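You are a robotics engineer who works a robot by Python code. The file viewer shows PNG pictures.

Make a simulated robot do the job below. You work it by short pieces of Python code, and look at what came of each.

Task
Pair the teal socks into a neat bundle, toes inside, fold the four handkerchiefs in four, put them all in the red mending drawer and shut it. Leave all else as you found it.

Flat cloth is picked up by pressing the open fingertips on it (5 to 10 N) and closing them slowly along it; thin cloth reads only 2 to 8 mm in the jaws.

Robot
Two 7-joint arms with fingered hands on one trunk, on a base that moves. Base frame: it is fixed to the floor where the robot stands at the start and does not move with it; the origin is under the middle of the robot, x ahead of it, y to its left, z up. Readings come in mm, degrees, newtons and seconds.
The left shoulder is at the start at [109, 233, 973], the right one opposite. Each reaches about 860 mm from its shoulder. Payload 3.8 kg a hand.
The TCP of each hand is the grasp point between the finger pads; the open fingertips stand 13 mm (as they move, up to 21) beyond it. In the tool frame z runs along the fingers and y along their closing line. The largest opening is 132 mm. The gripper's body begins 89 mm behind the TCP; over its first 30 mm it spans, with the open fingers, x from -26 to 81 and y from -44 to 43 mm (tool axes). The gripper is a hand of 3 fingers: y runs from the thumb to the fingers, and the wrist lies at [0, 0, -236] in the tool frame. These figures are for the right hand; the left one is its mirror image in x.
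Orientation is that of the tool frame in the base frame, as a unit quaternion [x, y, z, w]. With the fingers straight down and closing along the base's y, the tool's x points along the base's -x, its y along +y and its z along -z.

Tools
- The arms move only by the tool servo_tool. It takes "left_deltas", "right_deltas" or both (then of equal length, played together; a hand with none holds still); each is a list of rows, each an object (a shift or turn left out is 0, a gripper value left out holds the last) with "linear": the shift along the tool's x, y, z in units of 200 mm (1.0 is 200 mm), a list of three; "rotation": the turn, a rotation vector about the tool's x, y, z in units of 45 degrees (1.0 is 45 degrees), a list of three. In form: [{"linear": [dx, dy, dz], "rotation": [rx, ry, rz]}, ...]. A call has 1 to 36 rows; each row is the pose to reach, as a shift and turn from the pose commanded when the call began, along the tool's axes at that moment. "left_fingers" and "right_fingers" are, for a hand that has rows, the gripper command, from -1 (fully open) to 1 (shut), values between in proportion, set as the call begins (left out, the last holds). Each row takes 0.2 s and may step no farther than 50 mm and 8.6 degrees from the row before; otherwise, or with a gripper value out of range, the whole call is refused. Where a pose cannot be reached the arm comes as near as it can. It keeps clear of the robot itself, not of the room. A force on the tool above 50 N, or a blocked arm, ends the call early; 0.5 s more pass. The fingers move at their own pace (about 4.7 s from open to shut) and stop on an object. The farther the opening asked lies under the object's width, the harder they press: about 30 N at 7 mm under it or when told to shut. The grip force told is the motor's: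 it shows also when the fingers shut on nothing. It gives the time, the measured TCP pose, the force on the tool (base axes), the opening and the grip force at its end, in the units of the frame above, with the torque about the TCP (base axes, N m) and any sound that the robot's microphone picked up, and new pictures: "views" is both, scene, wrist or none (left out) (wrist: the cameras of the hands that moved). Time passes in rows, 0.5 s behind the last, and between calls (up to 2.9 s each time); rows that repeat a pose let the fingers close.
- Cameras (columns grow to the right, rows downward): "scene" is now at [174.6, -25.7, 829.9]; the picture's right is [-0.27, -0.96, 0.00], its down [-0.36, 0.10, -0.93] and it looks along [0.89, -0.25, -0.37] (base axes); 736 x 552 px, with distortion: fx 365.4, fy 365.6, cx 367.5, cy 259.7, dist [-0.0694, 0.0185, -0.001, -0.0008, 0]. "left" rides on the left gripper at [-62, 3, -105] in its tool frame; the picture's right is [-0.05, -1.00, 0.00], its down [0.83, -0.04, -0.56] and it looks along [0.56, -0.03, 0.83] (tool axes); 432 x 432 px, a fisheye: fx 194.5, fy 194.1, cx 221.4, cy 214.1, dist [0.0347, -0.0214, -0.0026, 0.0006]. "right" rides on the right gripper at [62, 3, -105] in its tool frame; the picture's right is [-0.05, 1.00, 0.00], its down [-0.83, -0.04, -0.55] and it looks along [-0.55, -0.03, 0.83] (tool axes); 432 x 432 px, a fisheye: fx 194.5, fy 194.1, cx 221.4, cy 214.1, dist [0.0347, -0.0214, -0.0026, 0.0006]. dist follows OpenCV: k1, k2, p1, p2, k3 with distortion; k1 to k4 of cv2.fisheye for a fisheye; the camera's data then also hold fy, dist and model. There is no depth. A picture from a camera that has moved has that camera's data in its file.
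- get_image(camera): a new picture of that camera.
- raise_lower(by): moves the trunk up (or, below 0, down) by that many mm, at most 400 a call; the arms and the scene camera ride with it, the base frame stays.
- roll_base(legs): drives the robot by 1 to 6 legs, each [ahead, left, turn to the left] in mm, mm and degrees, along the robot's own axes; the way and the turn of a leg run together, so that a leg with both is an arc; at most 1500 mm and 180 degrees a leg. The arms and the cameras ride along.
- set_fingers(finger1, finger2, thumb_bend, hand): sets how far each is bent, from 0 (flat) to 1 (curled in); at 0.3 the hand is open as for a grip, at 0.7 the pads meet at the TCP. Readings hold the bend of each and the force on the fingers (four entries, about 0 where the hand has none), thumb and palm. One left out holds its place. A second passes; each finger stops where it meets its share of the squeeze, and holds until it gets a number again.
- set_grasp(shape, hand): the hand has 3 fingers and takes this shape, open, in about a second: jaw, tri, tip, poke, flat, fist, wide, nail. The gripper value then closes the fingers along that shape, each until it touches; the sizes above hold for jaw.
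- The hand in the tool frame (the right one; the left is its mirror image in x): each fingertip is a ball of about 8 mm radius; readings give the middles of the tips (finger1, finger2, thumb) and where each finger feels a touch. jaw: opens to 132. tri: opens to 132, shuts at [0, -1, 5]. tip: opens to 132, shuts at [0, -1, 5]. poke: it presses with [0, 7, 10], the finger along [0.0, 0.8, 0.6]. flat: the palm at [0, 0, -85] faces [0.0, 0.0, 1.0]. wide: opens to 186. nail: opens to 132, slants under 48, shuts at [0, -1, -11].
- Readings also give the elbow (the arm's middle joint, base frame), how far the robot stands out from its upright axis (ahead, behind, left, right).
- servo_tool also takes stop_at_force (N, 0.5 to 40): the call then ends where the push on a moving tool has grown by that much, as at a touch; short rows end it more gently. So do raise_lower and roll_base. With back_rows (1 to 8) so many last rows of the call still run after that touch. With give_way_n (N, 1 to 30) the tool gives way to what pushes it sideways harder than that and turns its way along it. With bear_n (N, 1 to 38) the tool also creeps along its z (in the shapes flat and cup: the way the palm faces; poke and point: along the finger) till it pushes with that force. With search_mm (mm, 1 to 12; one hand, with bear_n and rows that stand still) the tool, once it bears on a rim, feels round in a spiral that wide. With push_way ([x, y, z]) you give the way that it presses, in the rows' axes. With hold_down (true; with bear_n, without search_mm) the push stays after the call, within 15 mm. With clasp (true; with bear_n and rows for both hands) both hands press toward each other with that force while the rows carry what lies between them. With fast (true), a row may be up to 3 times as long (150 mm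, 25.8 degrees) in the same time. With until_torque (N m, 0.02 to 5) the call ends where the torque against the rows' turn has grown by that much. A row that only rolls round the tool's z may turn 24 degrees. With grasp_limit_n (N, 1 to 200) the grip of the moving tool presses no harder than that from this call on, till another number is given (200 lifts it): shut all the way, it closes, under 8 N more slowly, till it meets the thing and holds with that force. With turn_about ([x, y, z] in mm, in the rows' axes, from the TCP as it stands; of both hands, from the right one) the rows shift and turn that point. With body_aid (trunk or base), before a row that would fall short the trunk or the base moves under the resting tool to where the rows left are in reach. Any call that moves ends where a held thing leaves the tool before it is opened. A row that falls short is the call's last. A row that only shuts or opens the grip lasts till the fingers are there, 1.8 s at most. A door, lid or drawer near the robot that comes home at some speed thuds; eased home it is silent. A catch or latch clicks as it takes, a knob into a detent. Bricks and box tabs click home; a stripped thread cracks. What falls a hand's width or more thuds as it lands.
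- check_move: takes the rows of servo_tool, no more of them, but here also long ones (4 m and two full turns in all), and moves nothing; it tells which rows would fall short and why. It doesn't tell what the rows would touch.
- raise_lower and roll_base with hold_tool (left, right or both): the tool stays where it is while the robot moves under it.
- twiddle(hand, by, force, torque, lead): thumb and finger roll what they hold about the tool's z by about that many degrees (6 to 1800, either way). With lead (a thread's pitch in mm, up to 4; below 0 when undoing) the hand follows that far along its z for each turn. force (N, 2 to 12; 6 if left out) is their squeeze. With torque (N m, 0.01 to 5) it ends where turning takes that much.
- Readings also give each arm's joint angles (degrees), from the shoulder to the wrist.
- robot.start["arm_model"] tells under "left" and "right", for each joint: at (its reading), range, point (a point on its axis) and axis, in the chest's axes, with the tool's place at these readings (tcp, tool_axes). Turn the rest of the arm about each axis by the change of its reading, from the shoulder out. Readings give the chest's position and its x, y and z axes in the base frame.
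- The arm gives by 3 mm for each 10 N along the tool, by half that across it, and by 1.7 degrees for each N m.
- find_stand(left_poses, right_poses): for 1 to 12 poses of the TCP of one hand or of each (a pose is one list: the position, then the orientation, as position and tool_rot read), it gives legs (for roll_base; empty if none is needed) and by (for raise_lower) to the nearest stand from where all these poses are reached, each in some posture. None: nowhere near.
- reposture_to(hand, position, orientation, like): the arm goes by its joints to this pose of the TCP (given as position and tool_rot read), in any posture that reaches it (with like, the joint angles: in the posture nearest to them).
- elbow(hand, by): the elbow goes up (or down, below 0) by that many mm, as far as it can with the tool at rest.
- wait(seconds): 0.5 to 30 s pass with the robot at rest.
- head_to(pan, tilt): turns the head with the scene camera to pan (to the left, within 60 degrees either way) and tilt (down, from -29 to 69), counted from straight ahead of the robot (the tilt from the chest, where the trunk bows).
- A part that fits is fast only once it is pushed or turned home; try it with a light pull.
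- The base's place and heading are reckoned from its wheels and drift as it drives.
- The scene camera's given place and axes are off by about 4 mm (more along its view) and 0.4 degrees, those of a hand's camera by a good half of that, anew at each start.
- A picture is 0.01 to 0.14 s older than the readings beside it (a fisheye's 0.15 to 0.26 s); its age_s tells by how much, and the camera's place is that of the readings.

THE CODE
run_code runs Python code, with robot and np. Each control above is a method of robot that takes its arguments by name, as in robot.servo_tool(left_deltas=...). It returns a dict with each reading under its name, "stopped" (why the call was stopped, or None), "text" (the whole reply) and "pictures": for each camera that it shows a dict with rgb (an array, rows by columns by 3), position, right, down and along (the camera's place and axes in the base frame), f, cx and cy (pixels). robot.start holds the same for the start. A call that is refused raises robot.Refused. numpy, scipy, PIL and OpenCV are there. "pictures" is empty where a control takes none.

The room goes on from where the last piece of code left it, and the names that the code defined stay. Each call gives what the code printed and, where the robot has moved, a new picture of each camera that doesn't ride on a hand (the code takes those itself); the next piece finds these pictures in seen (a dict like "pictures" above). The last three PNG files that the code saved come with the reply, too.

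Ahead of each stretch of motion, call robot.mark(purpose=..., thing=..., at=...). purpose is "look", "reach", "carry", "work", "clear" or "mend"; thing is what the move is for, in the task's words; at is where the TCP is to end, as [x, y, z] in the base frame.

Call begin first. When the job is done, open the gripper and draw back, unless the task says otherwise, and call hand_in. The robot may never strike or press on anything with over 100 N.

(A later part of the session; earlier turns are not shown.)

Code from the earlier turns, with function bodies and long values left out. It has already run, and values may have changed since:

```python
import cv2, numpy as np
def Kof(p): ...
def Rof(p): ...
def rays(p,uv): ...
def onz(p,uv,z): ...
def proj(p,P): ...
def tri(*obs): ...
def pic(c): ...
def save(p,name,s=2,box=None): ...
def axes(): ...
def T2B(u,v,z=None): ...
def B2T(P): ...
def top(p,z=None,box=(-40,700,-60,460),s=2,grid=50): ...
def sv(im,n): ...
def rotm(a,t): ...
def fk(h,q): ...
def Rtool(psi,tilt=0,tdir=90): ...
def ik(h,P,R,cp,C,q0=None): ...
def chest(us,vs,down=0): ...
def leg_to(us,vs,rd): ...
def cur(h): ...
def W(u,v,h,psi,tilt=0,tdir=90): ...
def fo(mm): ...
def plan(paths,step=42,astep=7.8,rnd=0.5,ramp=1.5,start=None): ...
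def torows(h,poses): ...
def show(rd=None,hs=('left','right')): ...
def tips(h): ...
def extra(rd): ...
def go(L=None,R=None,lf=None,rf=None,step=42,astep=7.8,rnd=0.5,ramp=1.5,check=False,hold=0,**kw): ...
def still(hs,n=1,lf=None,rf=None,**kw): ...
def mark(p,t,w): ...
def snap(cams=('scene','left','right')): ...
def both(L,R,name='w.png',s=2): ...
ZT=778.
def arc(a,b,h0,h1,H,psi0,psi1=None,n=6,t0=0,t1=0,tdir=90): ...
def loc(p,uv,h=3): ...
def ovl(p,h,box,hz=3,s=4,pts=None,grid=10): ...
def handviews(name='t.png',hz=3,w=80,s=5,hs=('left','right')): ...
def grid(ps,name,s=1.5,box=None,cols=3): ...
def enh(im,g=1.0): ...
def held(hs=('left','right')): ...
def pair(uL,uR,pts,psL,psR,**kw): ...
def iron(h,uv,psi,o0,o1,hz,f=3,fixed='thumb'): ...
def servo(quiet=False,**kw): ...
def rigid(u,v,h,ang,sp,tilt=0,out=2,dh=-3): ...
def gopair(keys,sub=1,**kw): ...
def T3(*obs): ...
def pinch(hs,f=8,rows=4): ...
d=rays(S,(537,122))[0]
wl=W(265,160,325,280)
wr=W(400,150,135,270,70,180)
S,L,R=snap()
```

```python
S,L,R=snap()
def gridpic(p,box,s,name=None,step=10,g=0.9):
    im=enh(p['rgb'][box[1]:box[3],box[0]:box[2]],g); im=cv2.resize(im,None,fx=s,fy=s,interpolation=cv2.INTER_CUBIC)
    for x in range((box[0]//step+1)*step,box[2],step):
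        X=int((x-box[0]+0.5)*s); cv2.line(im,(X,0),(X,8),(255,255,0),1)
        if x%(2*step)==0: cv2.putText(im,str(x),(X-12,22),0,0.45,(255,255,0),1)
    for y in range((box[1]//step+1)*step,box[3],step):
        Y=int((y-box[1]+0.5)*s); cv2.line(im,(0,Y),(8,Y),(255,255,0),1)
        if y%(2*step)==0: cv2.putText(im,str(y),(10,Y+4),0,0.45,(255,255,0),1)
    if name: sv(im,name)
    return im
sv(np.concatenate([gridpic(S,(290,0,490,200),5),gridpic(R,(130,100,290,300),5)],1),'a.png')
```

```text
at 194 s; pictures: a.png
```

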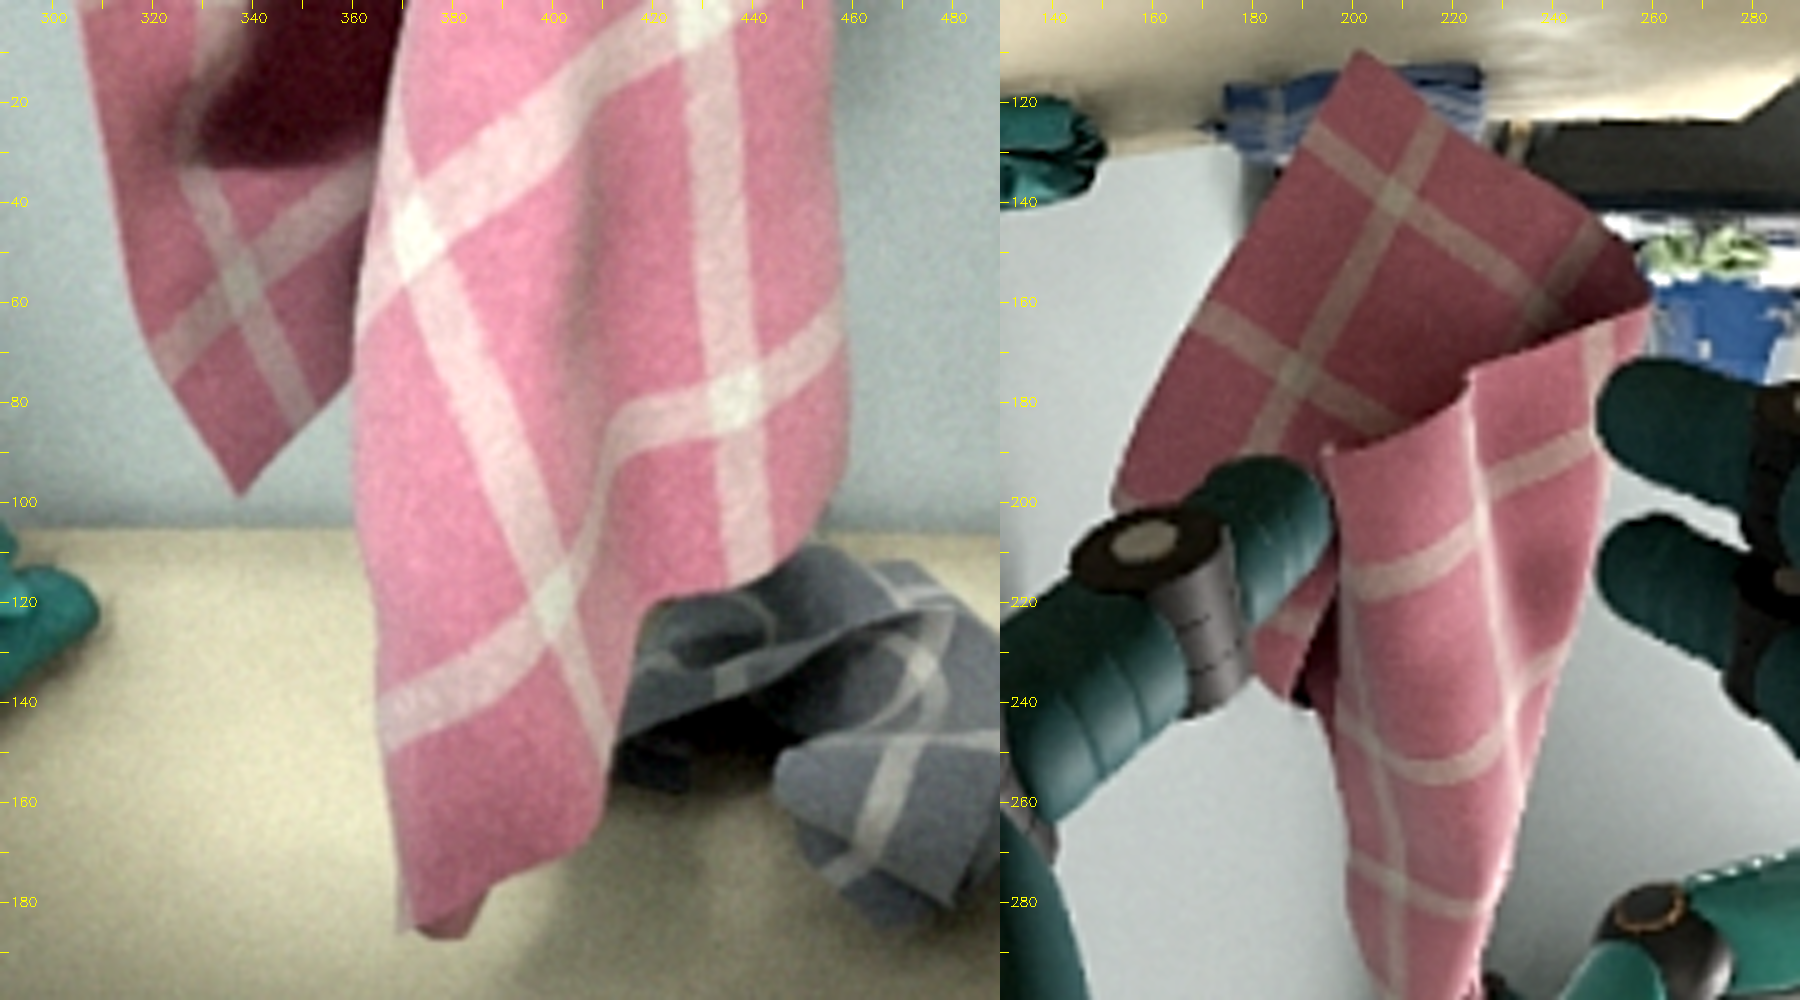

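```python
for n,a,b in [('X1',(438,79),(225,200)),('X2',(400,122),(248,187)),('X3',(431,3),(232,240)),('E1',(440,117),(224,174)),('E2',(411,152),(250,165)),('X0',(458,62),(199,216)),('E0',(452,103),(195,189)),('tip',(380,187),(201,109))]:
    print(n,T3((S,a),(R,b)))
print('S1',T3((S,(337.5,99)),(L,(212.5,120))))
gridpic(L,(170,105,310,245),7,'a.png');
```

```text
X1 (array([316.7, 149.1, 148.6]), [0.8, 0.8])
X2 (array([289.3, 119.8, 135.4]), [2.9, 2.9])
X3 (array([305.6, 142.9, 197.2]), [0.3, 0.3])
E1 (array([322. , 148.8, 120.8]), [0.6, 0.6])
E2 (array([298.3, 118.4, 111.1]), [1.1, 1.1])
X0 (array([335.5, 173.9, 155.8]), [3.3, 3.3])
E0 (array([335.8, 174.3, 127. ]), [5.8, 5.8])
tip (array([279.4, 172.7,  38.5]), [0.0, 0.0])
S1 (array([242.2, 142. , 137.3]), [4.1, 4.1])
at 194 s; pictures: a.png
```

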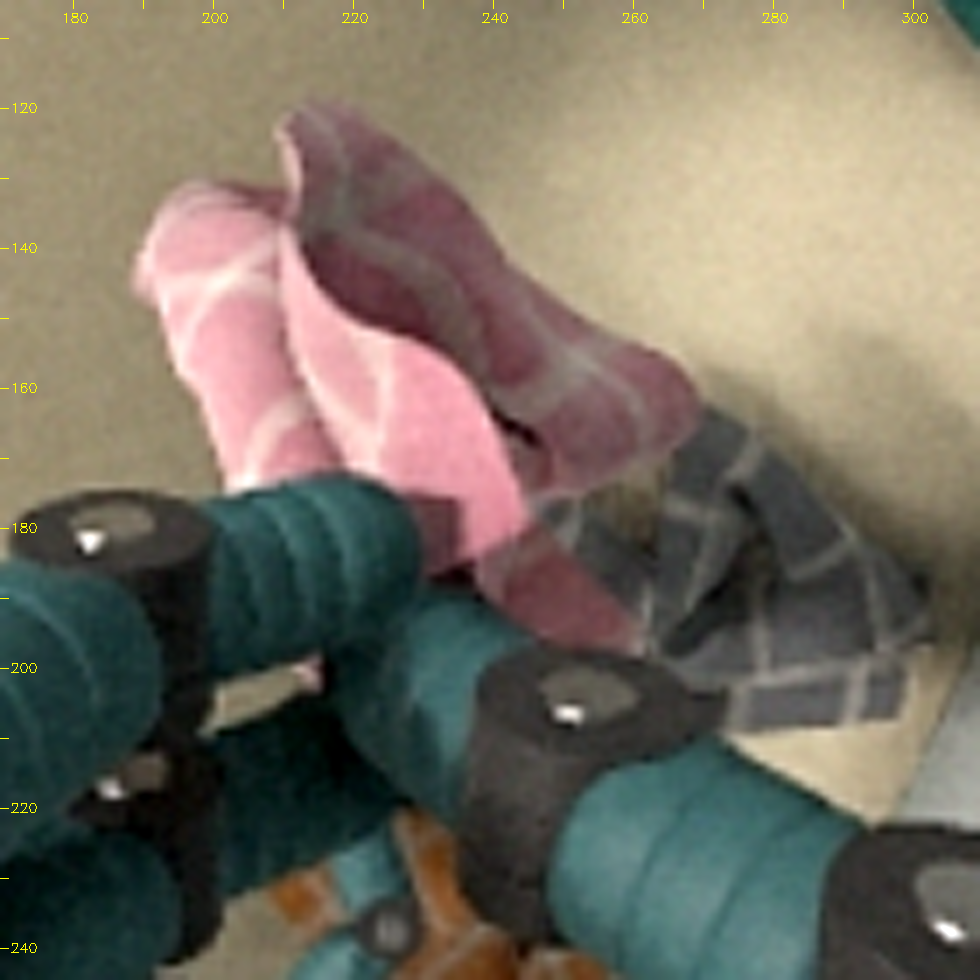

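```python
print(loc(L,[(262,196)],130))
go(L=[W(258,160,325,225)],R=[W(385,152,135,270,70,180)],astep=6,hold=4); held(['left'])
S,L,R=snap()
sv(np.concatenate([gridpic(S,(290,0,510,200),4),gridpic(R,(130,100,290,300),4),gridpic(L,(160,80,300,280),4)],1),'a.png')
```

```text
[[346.2 253.2]]
l uvh [258.3 160.  325.5] psi 225 tilt 0 open 0.0 grip 30.3 F [0.3, 0.0, -0.1] q [109, 36, -68, 83, -76, 100, 27]
r uvh [385.1 151.7 135.1] psi 270 tilt 70 open 33.1 grip 0.0 F [0.3, 1.5, 0.5] q [52, 64, -60, 91, -29, 50, -5]
  t 196.9 stopped None chest z 1177.6
at 197 s; pictures: scene
```

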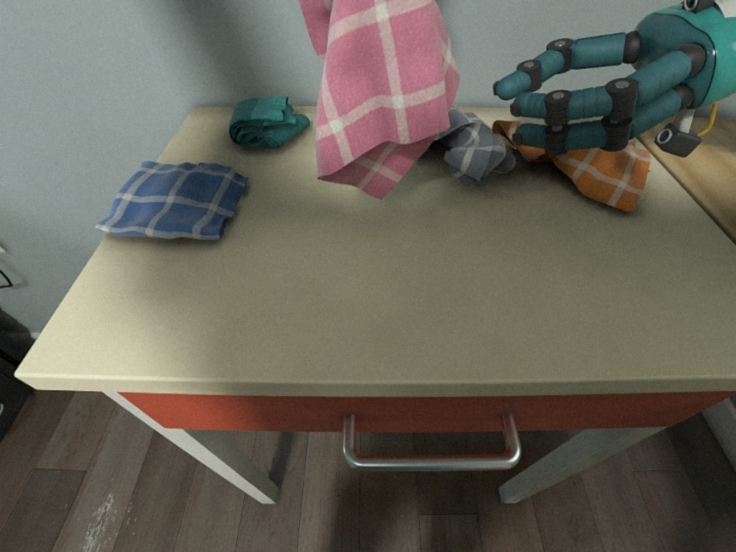

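```python
S,L,R=snap()
sv(np.concatenate([gridpic(S,(290,0,490,200),4),gridpic(R,(140,100,300,300),4),gridpic(L,(160,80,290,280),4)],1),'a2.png')
```

```text
at 197 s; pictures: a2.png
```

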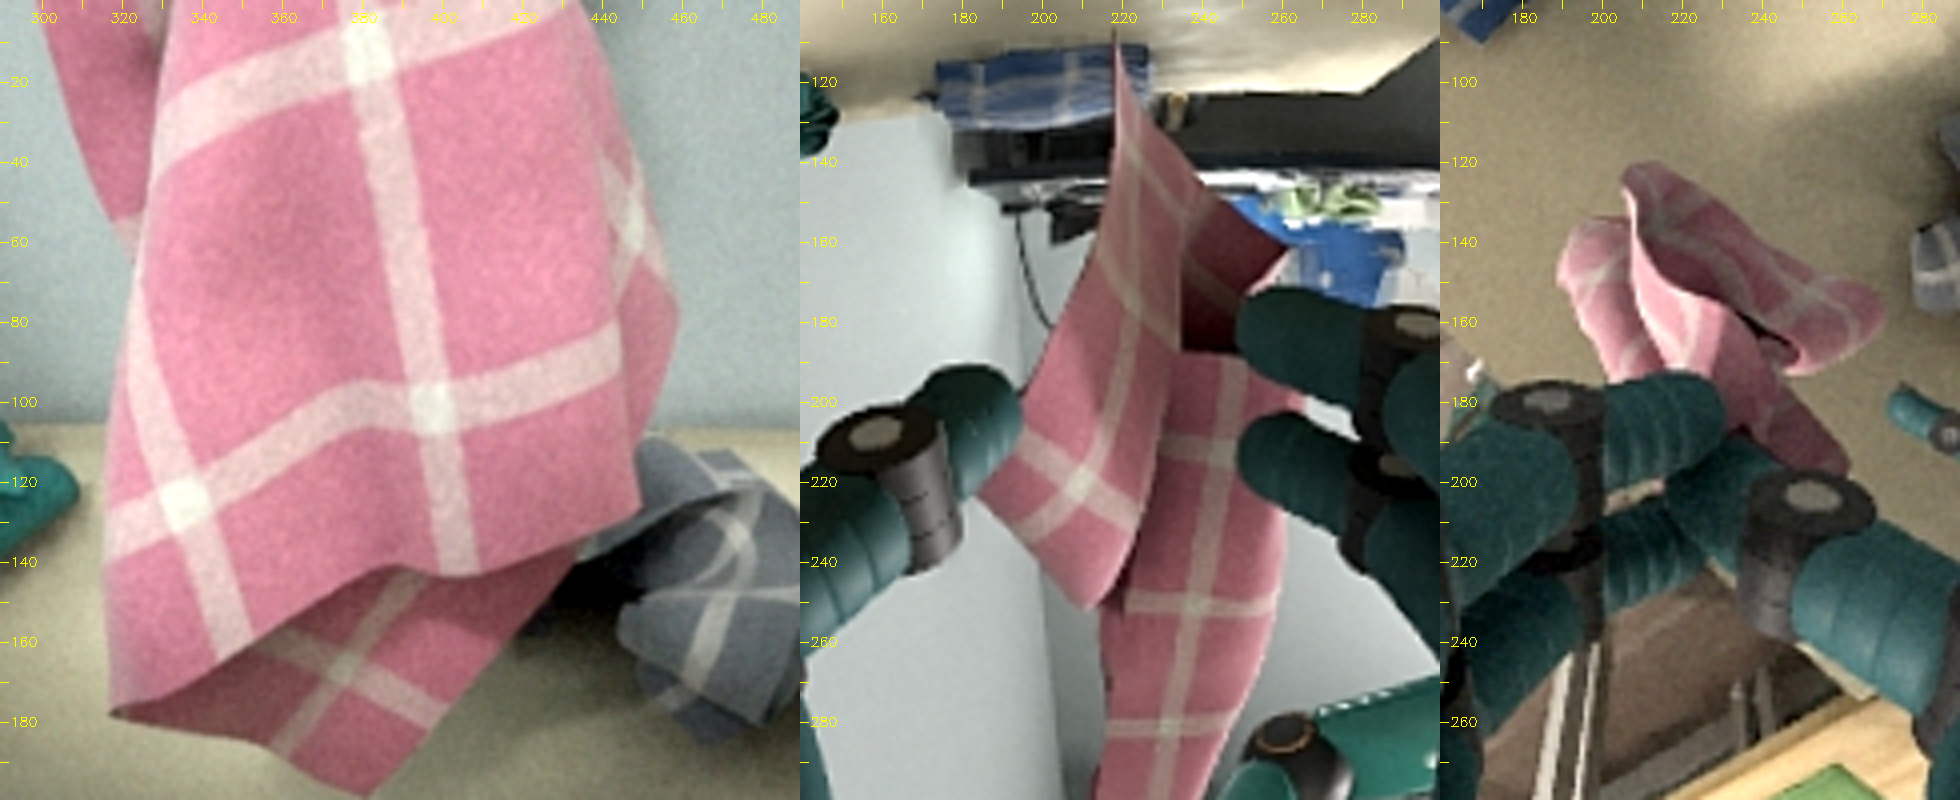

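```python
print('X',T3((S,(397,102)),(R,(244,212)))); print('E',T3((S,(404,143)),(R,(248,188))))
print('X up',T3((S,(382,12)),(R,(238,251))))
print('back tip',T3((S,(381,199)),(R,(218,107))))
print('back cross',T3((S,(376,168)),(R,(222,137))), T3((S,(447,58)),(R,(209,221))), T3((S,(447,58)),(R,(222,180))))
for px in [(449,127),(444,87),(459,78)]:
    d=rays(S,px)[0]; print(px)
    for t in range(270,350,12):
        X=S['position']+d*t; print('  ',B2T(X)-[0,0,ZT], proj(R,X)[0], proj(L,X)[0])
```

```text
X (array([288.5, 126. , 154.5]), [10.1, 10.1])
E (array([293. , 120.3, 127.7]), [9.7, 9.7])
X up (array([280.3, 135.7, 204.3]), [10.9, 10.9])
back tip (array([279.7, 153.1,  40.8]), [0.5, 0.5])
back cross (array([274.5, 150.4,  76.1]), [0.6, 0.6]) (array([325.1, 166.2, 160.4]), [2.2, 2.2]) (array([322.8, 158. , 141.7]), [18.3, 18.3])
(449, 127)
   [323.3 120.6 128.7] [256.3 183.5] [229.7 182.6]
   [325.8 131.  123.3] [245.3 178.2] [235.1 178.6]
   [328.3 141.4 117.8] [233.9 172.7] [240.4 174.7]
   [330.8 151.7 112.3] [222.  167.2] [245.6 170.9]
   [333.4 162.1 106.8] [209.7 161.6] [250.7 167.2]
   [335.9 172.5 101.3] [197.1 156. ] [255.6 163.6]
   [338.4 182.9  95.8] [184.3 150.5] [260.5 160.1]
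(444, 87)
   [318.3 132.3 151.3] [244.1 206.5] [233.8 181.8]
   [320.6 143.2 146.8] [232.9 202.9] [239.8 177.5]
   [322.9 154.1 142.3] [221.2 199.2] [245.7 173.2]
   [325.2 165.  137.8] [209.3 195.5] [251.5 169.1]
   [327.4 175.9 133.4] [197.  191.7] [257.2 165. ]
   [329.7 186.8 128.9] [184.5 187.8] [262.8 161.1]
   [332.  197.7 124.4] [172. 184.] [268.3 157.2]
(459, 78)
   [327.4 132.6 157.2] [244.8 214.6] [237.9 187.2]
   [330.1 143.5 153. ] [233.2 211.4] [244.1 183.1]
   [332.8 154.4 148.8] [221.1 208.1] [250.2 179. ]
   [335.5 165.3 144.5] [208.4 204.6] [256.2 175. ]
   [338.2 176.2 140.3] [195.5 201.1] [262.1 171.1]
   [340.8 187.1 136.1] [182.2 197.6] [267.9 167.3]
   [343.5 198.  131.9] [168.8 194. ] [273.5 163.6]
at 197 s; pictures: none, as the robot has not moved
```

```python
def epi(pa,pts,pb,box,s,rng=(220,360,10)):
    im=gridpic(pb,box,s); cols=[(255,0,0),(0,255,0),(0,160,255),(255,255,0),(255,0,255),(0,255,255)]
    for px,c in zip(pts,cols):
        d=rays(pa,px)[0]
        for t in range(*rng):
            X=pa['position']+d*t; q=(proj(pb,X)[0]-box[:2]+0.5)*s
            if abs(q).max()<5000:
                cv2.circle(im,(int(q[0]),int(q[1])),2,c,-1)
                if t%20==0: cv2.putText(im,str(int(B2T(X)[1])),(int(q[0])-10,int(q[1])-5),0,0.4,c,1)
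    return im
pts=[(449,127),(397,102),(404,143),(382,12),(336,126),(444,87)]
sv(np.concatenate([epi(S,pts,R,(170,140,310,280),7),epi(S,pts,L,(160,100,300,240),7)],1),'a.png')
```

```text
at 197 s; pictures: a.png
```

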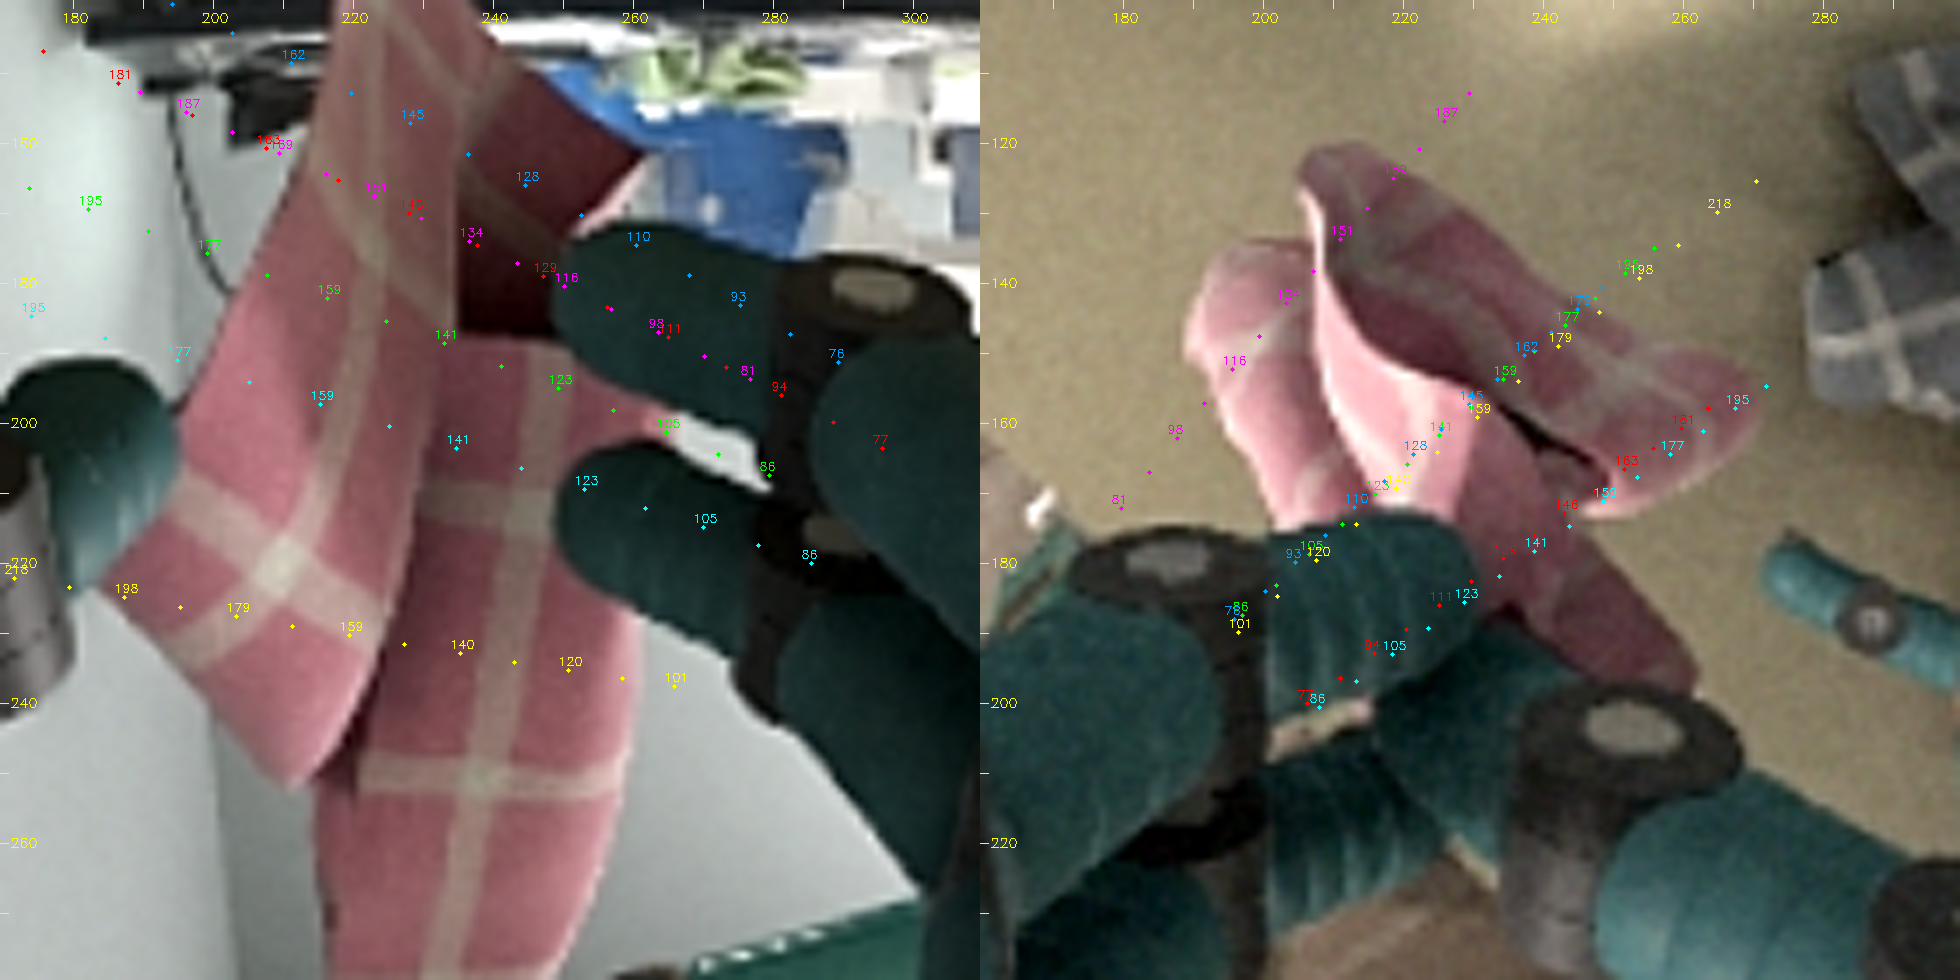

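```python
def roll(h,deg,n):
    s=(1-np.cos(np.pi*np.arange(1,n+1)/n))/2
    return servo(**{h+'_deltas':[{'linear':[0,0,0],'rotation':[0,0,float(deg*x/45)]} for x in s]})
roll('left',170,14); held(['left'])
```

```text
l uvh [258.3 160.2 325.2] psi 55 tilt 0 open 0.0 grip 30.4 F [0.3, 0.3, -0.3] q [107, 35, -64, 83, -79, 103, -142]
  t 200.2 stopped None chest z 1176.8
at 200 s; pictures: scene
```

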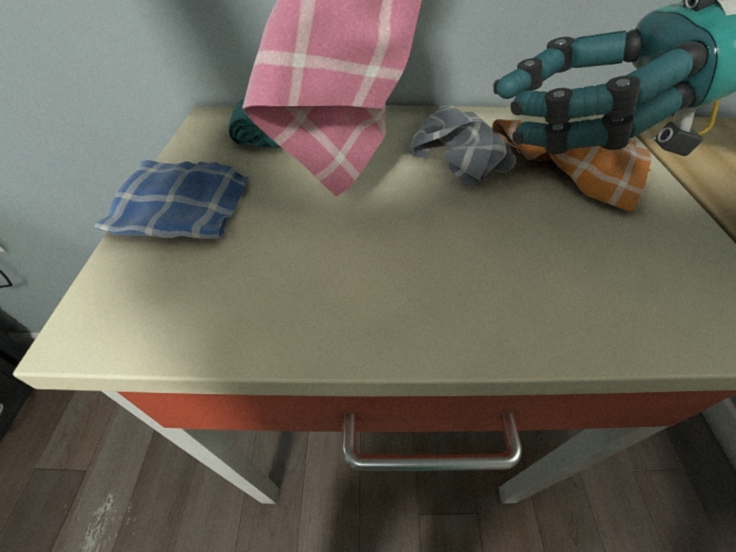

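```python
S,L,R=snap()
sv(np.concatenate([gridpic(S,(270,0,470,200),4),gridpic(R,(140,100,300,300),4),gridpic(L,(160,80,290,280),4)],1),'a3.png')
```

```text
at 201 s; pictures: a3.png
```

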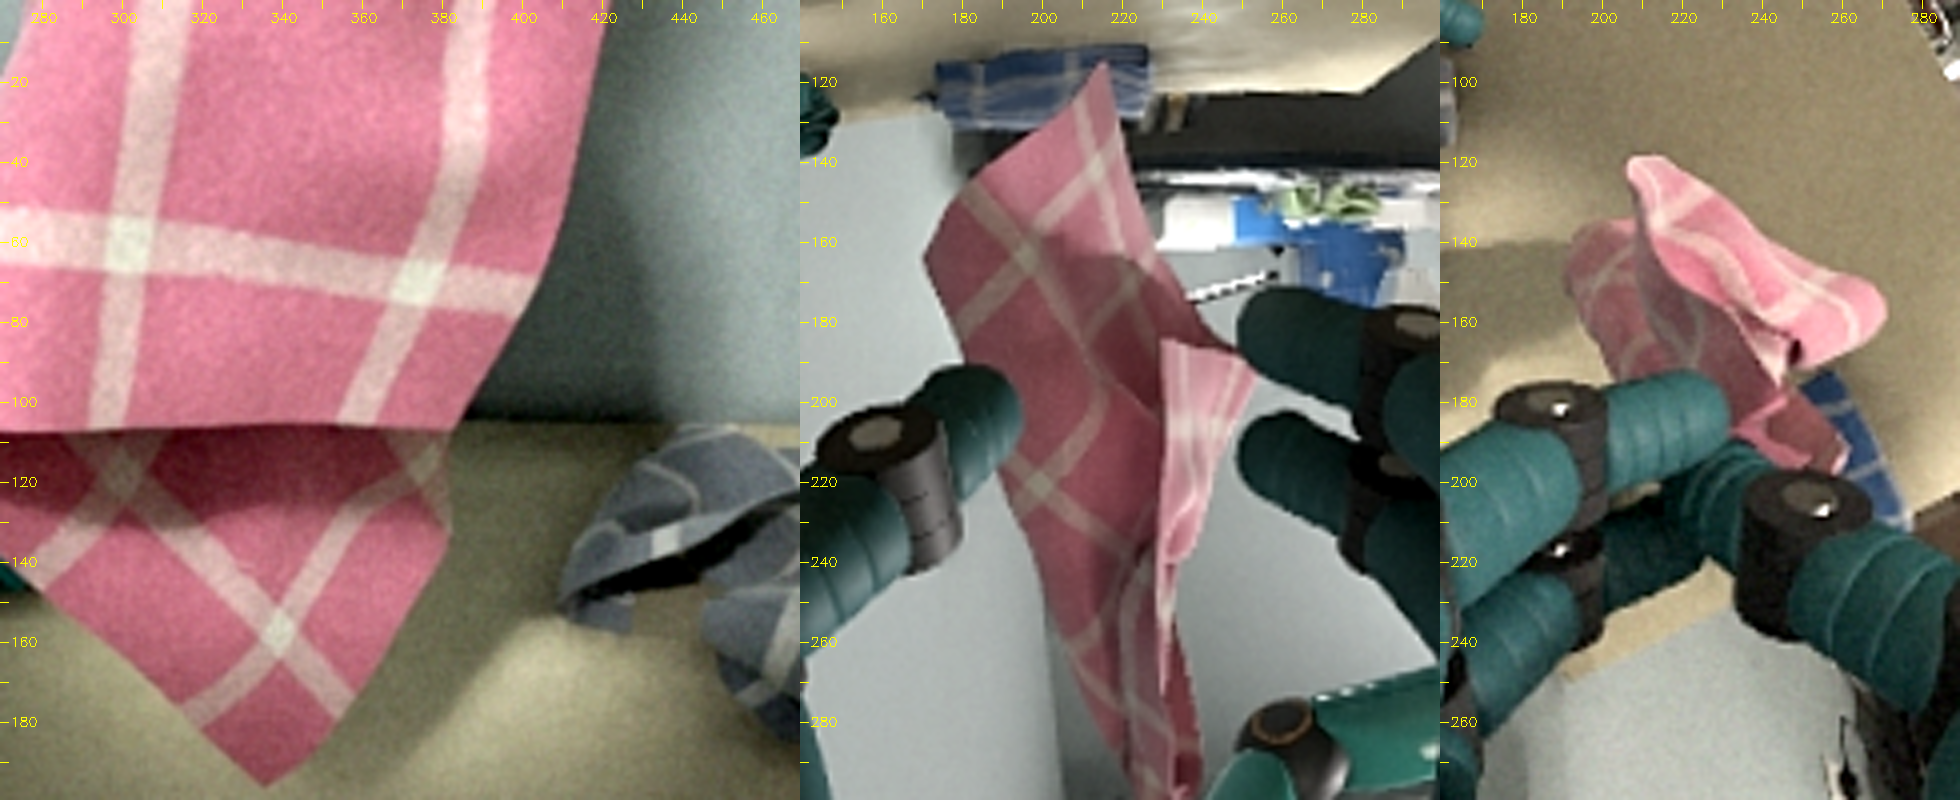

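```python
print('S1',T3((S,(382,107)),(R,(230,185)),(L,(206,122))))
print('S1',T3((S,(382,107)),(R,(230,185))))
print('edge stripe',T3((S,(402,73)),(R,(231,205))))
print('cross',T3((S,(374,70)),(R,(236,205))),T3((S,(302,60)),(R,(246,205))))
print('back tip',T3((S,(336,196)),(R,(215,115))), T3((S,(382,131)),(R,(182,145))))
print('back cross',T3((S,(339,157)),(R,(214,140))))
```

```text
S1 (array([286. , 154.2, 130. ]), [8.7, 10.2, 13.4])
S1 (array([278. , 143.6, 132.2]), [1.3, 1.3])
edge stripe (array([290.8, 144.3, 154.6]), [0.1, 0.1])
cross (array([271.7, 137.8, 158.8]), [0.0, 0.0]) (array([227.5, 121.5, 169.5]), [1.3, 1.3])
back tip (array([238. , 158.4,  39. ]), [0.5, 0.5]) (array([280.8, 196.7,  83.3]), [0.2, 0.2])
back cross (array([243. , 162.2,  76.2]), [1.2, 1.2])
at 201 s; pictures: none, as the robot has not moved
```

```python
wr=W(279,140,151,287,72,197)
mark('reach','hanging corner of the pink handkerchief',wr)
go(R=[W(325,153,160,283,72,193),wr],rf=25,step=[25,15],hold=1)
S,L,R=snap()
sv(np.concatenate([gridpic(S,(300,0,520,200),4),gridpic(R,(140,100,300,300),4)],1),'a4.png')
```

```text
r uvh [278.9 140.5 151. ] psi 287 tilt 72 open 23.5 grip 0.2 F [0.3, 1.1, 0.4] q [64, 48, -65, 81, -32, 60, -4]
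  t 202.6 stopped None chest z 1177.5
at 203 s; pictures: scene, a4.png
```

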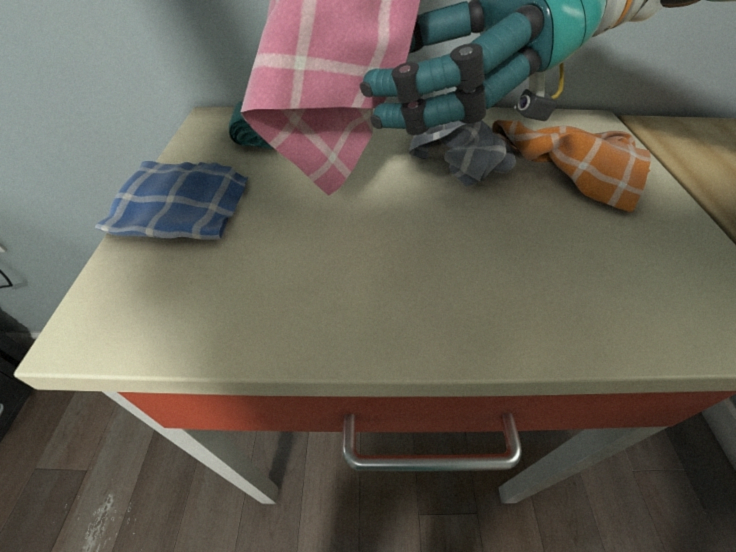

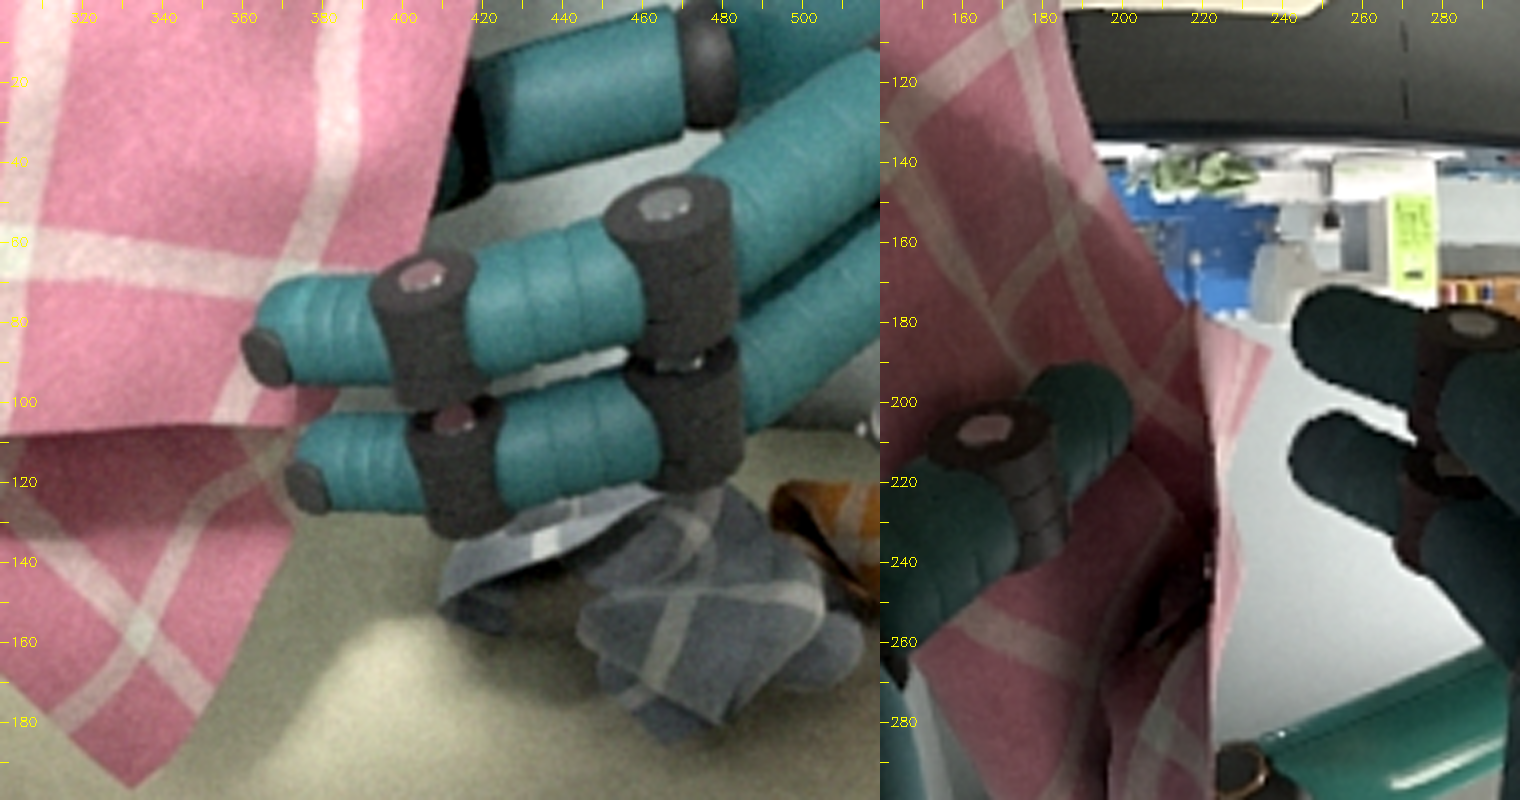

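```python
go(R=[W(274.5,139,151,287,72,197)],rf=0,step=2,ramp=1,hold=2); held()
Ra=pic('right'); Sa=pic('scene')
wl=W(190,150,235,55); wr=W(350,150,238,275,25,185)
mark('work','spread the pink handkerchief',wr)
go(L=[W(225,156,290,55),wl],R=[W(320,143,175,282,50,192),wr],step=25); held()
S,L,R=snap(); grid([Ra,L,R],'x.png',1.5)
```

```text
r uvh [274.  138.9 150.9] psi 287 tilt 72 open 0.0 grip 30.3 F [0.3, 1.1, 0.5] q [64, 48, -65, 81, -32, 60, -4]
  t 206.6 stopped None chest z 1177.5
l uvh [190.2 149.7 235. ] psi 55 tilt 0 open 0.0 grip 30.1 F [0.3, 0.2, 0.1] q [95, 46, -67, 98, -85, 95, -142]
r uvh [350.7 150.6 237.5] psi 275 tilt 25 open 0.0 grip 29.9 F [-0.2, 0.8, 0.4] q [102, 63, -86, 103, -62, 62, 49]
  t 208.6 stopped None chest z 1177.7
at 209 s; pictures: scene, x.png
```

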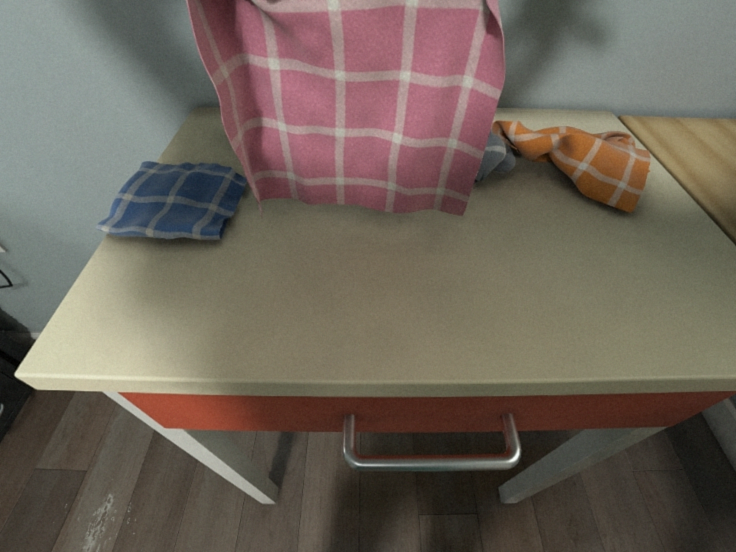

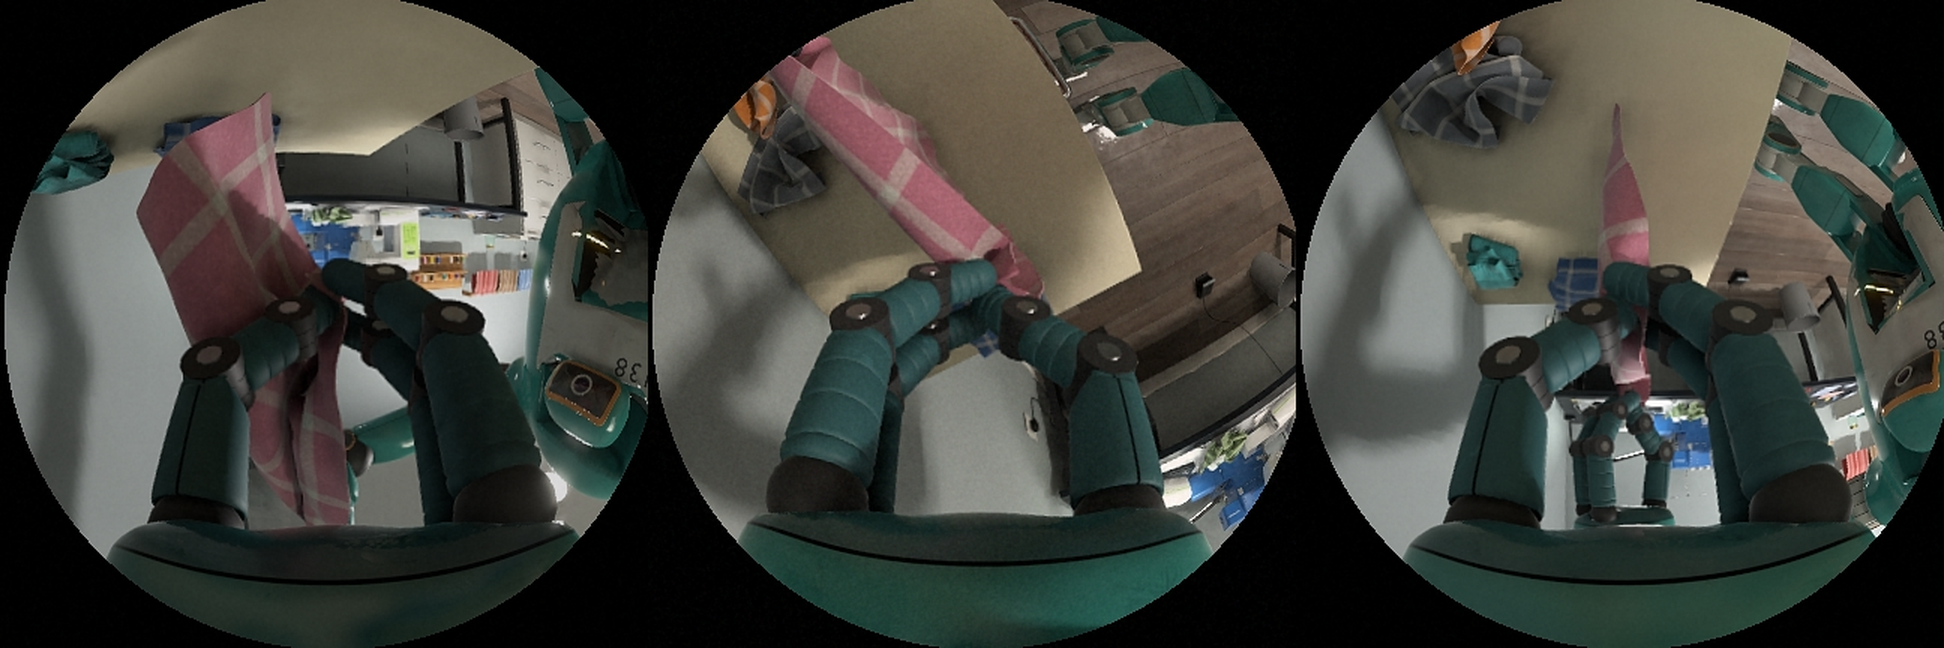

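```python
def pair2(uL,uR,pts,psL,psR,tR=0,**kw):
    return go(L=[W(uL,v,h-3,psL) for v,h in pts],R=[W(uR,v,h,psR,tR,180) for v,h in pts],**kw)
mark('work','lay the pink handkerchief down',W(186,170,105,50))
pair2(186,360,[(70,256),(18,252),(55,205),(120,142),(168,108)],50,272,12,step=[32,28,28,28,25]); held()
S,L,R=snap(); both(L,R,'x.png'); bx=(110,450,0,260)
sv(np.concatenate([ovl(x,None,bx,hz=2,s=2.8) for x in (S,R)],1),'t.png')
```

```text
l uvh [185.9 168.6 105.2] psi 50 tilt 0 open 0.0 grip 29.6 F [0.5, -0.1, -0.1] q [85, 42, -74, 94, -97, 84, -151]
r uvh [359.8 166.7 108.4] psi 272 tilt 12 open 0.0 grip 30.1 F [-0.5, 0.6, 0.2] q [98, 52, -96, 98, -78, 58, 59]
  t 212.3 stopped None chest z 1177.3
at 213 s; pictures: scene, x.png, t.png
```

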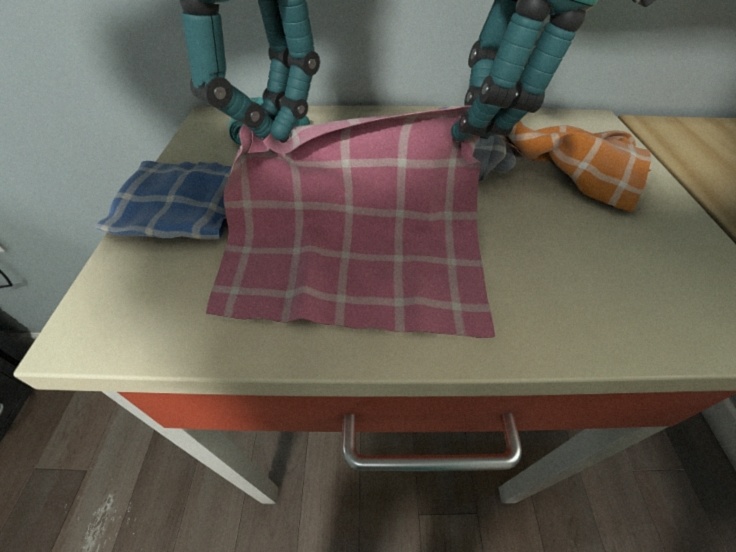

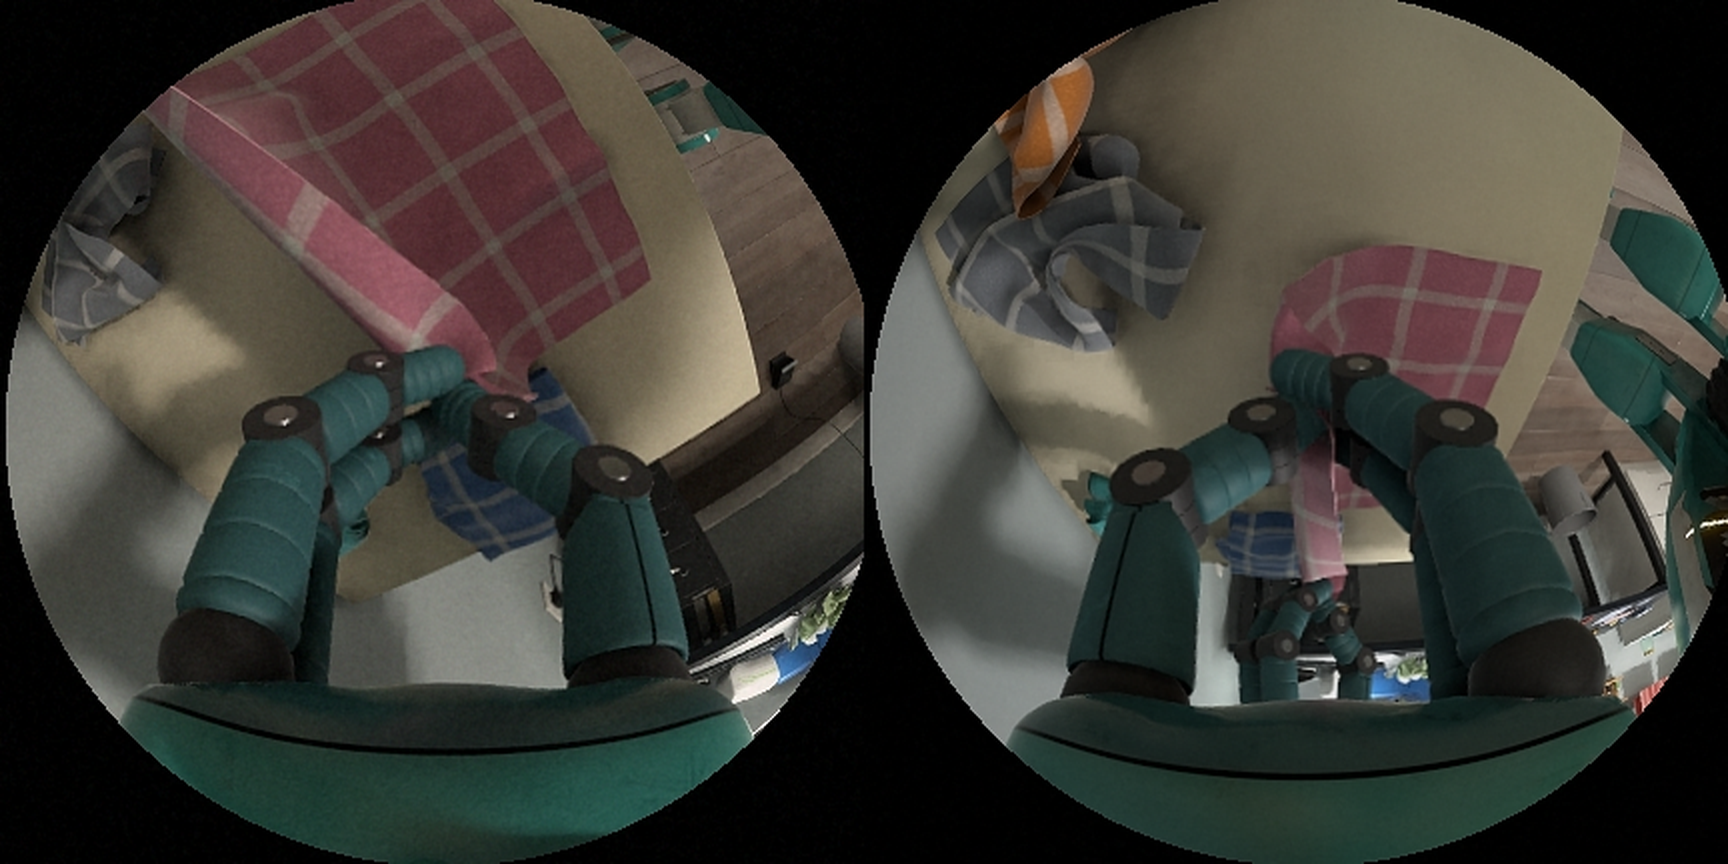

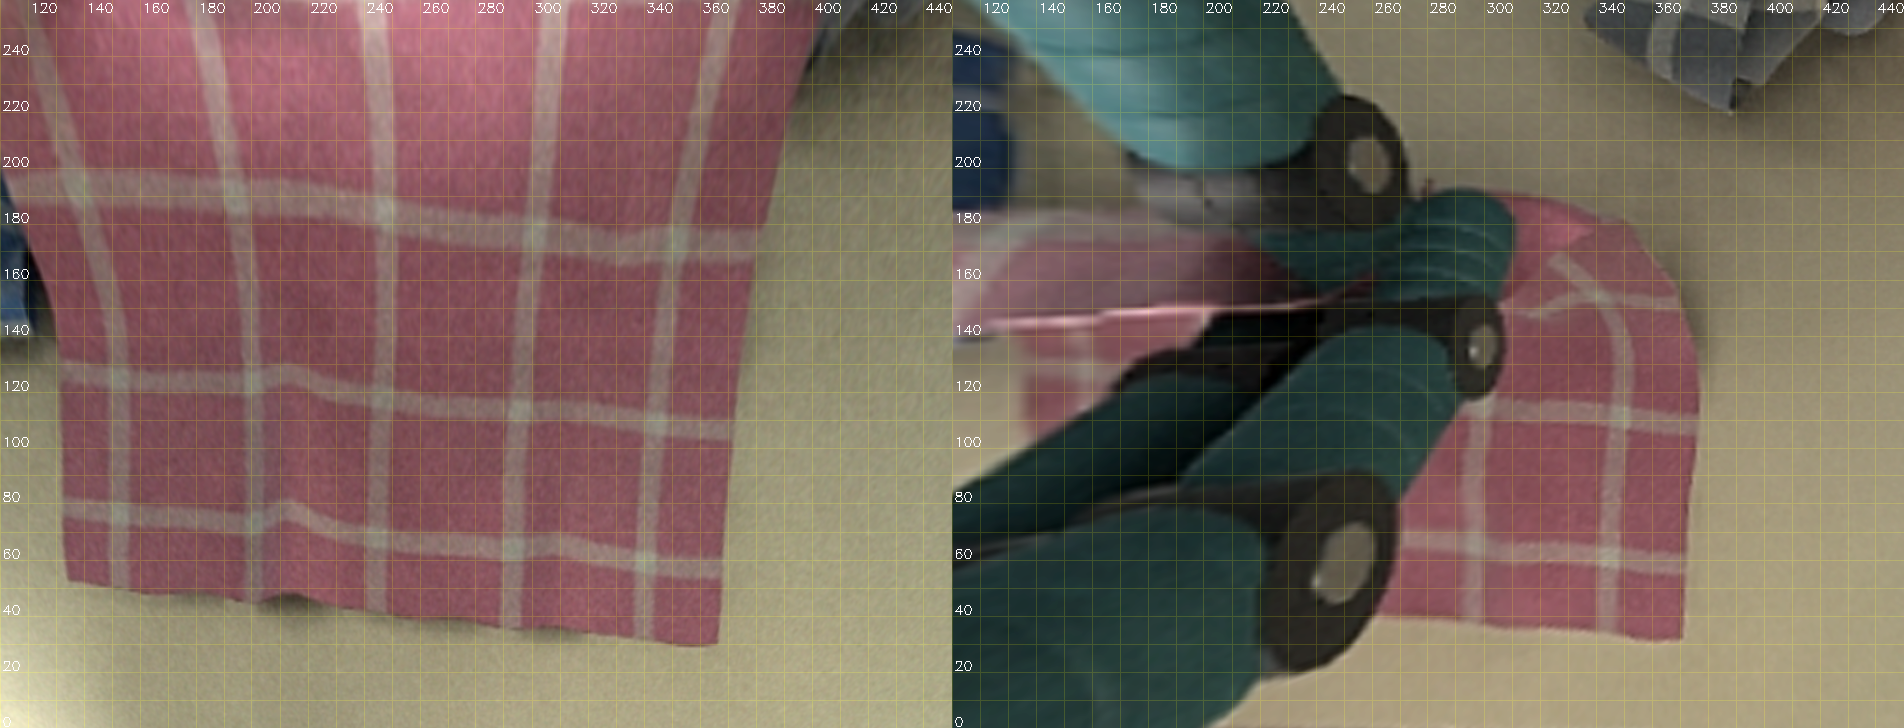

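```python
wl=W(182,72,18,45); wr=W(357,45,25,265,28,95)
mark('work','fold the pink handkerchief in half',wl)
go(L=[W(186,150,92,50),W(184,108,62,48),W(182.5,81,34,46),wl],R=[W(360,140,98,271,12,140),W(358.5,90,68,268,20,105),W(357.5,56,40,266,26,97),wr],step=[22,22,18,12],hold=1); held()
S,L,R=snap(); both(L,R,'x.png')
sv(np.concatenate([ovl(x,None,bx,hz=4,s=2.8) for x in (L,R)],1),'t.png')
```

```text
l uvh [182.4  72.   18.4] psi 45 tilt 0 open 0.0 grip 30.0 F [0.6, -0.3, 0.5] q [75, 44, -81, 110, -109, 78, -141]
r uvh [357.3  45.9  24.9] psi 264 tilt 28 open 0.0 grip 30.4 F [-0.1, 1.1, 0.6] q [90, 41, -110, 133, -147, 77, 132]
  t 215.2 stopped None chest z 1177.2
at 216 s; pictures: scene, x.png, t.png
```

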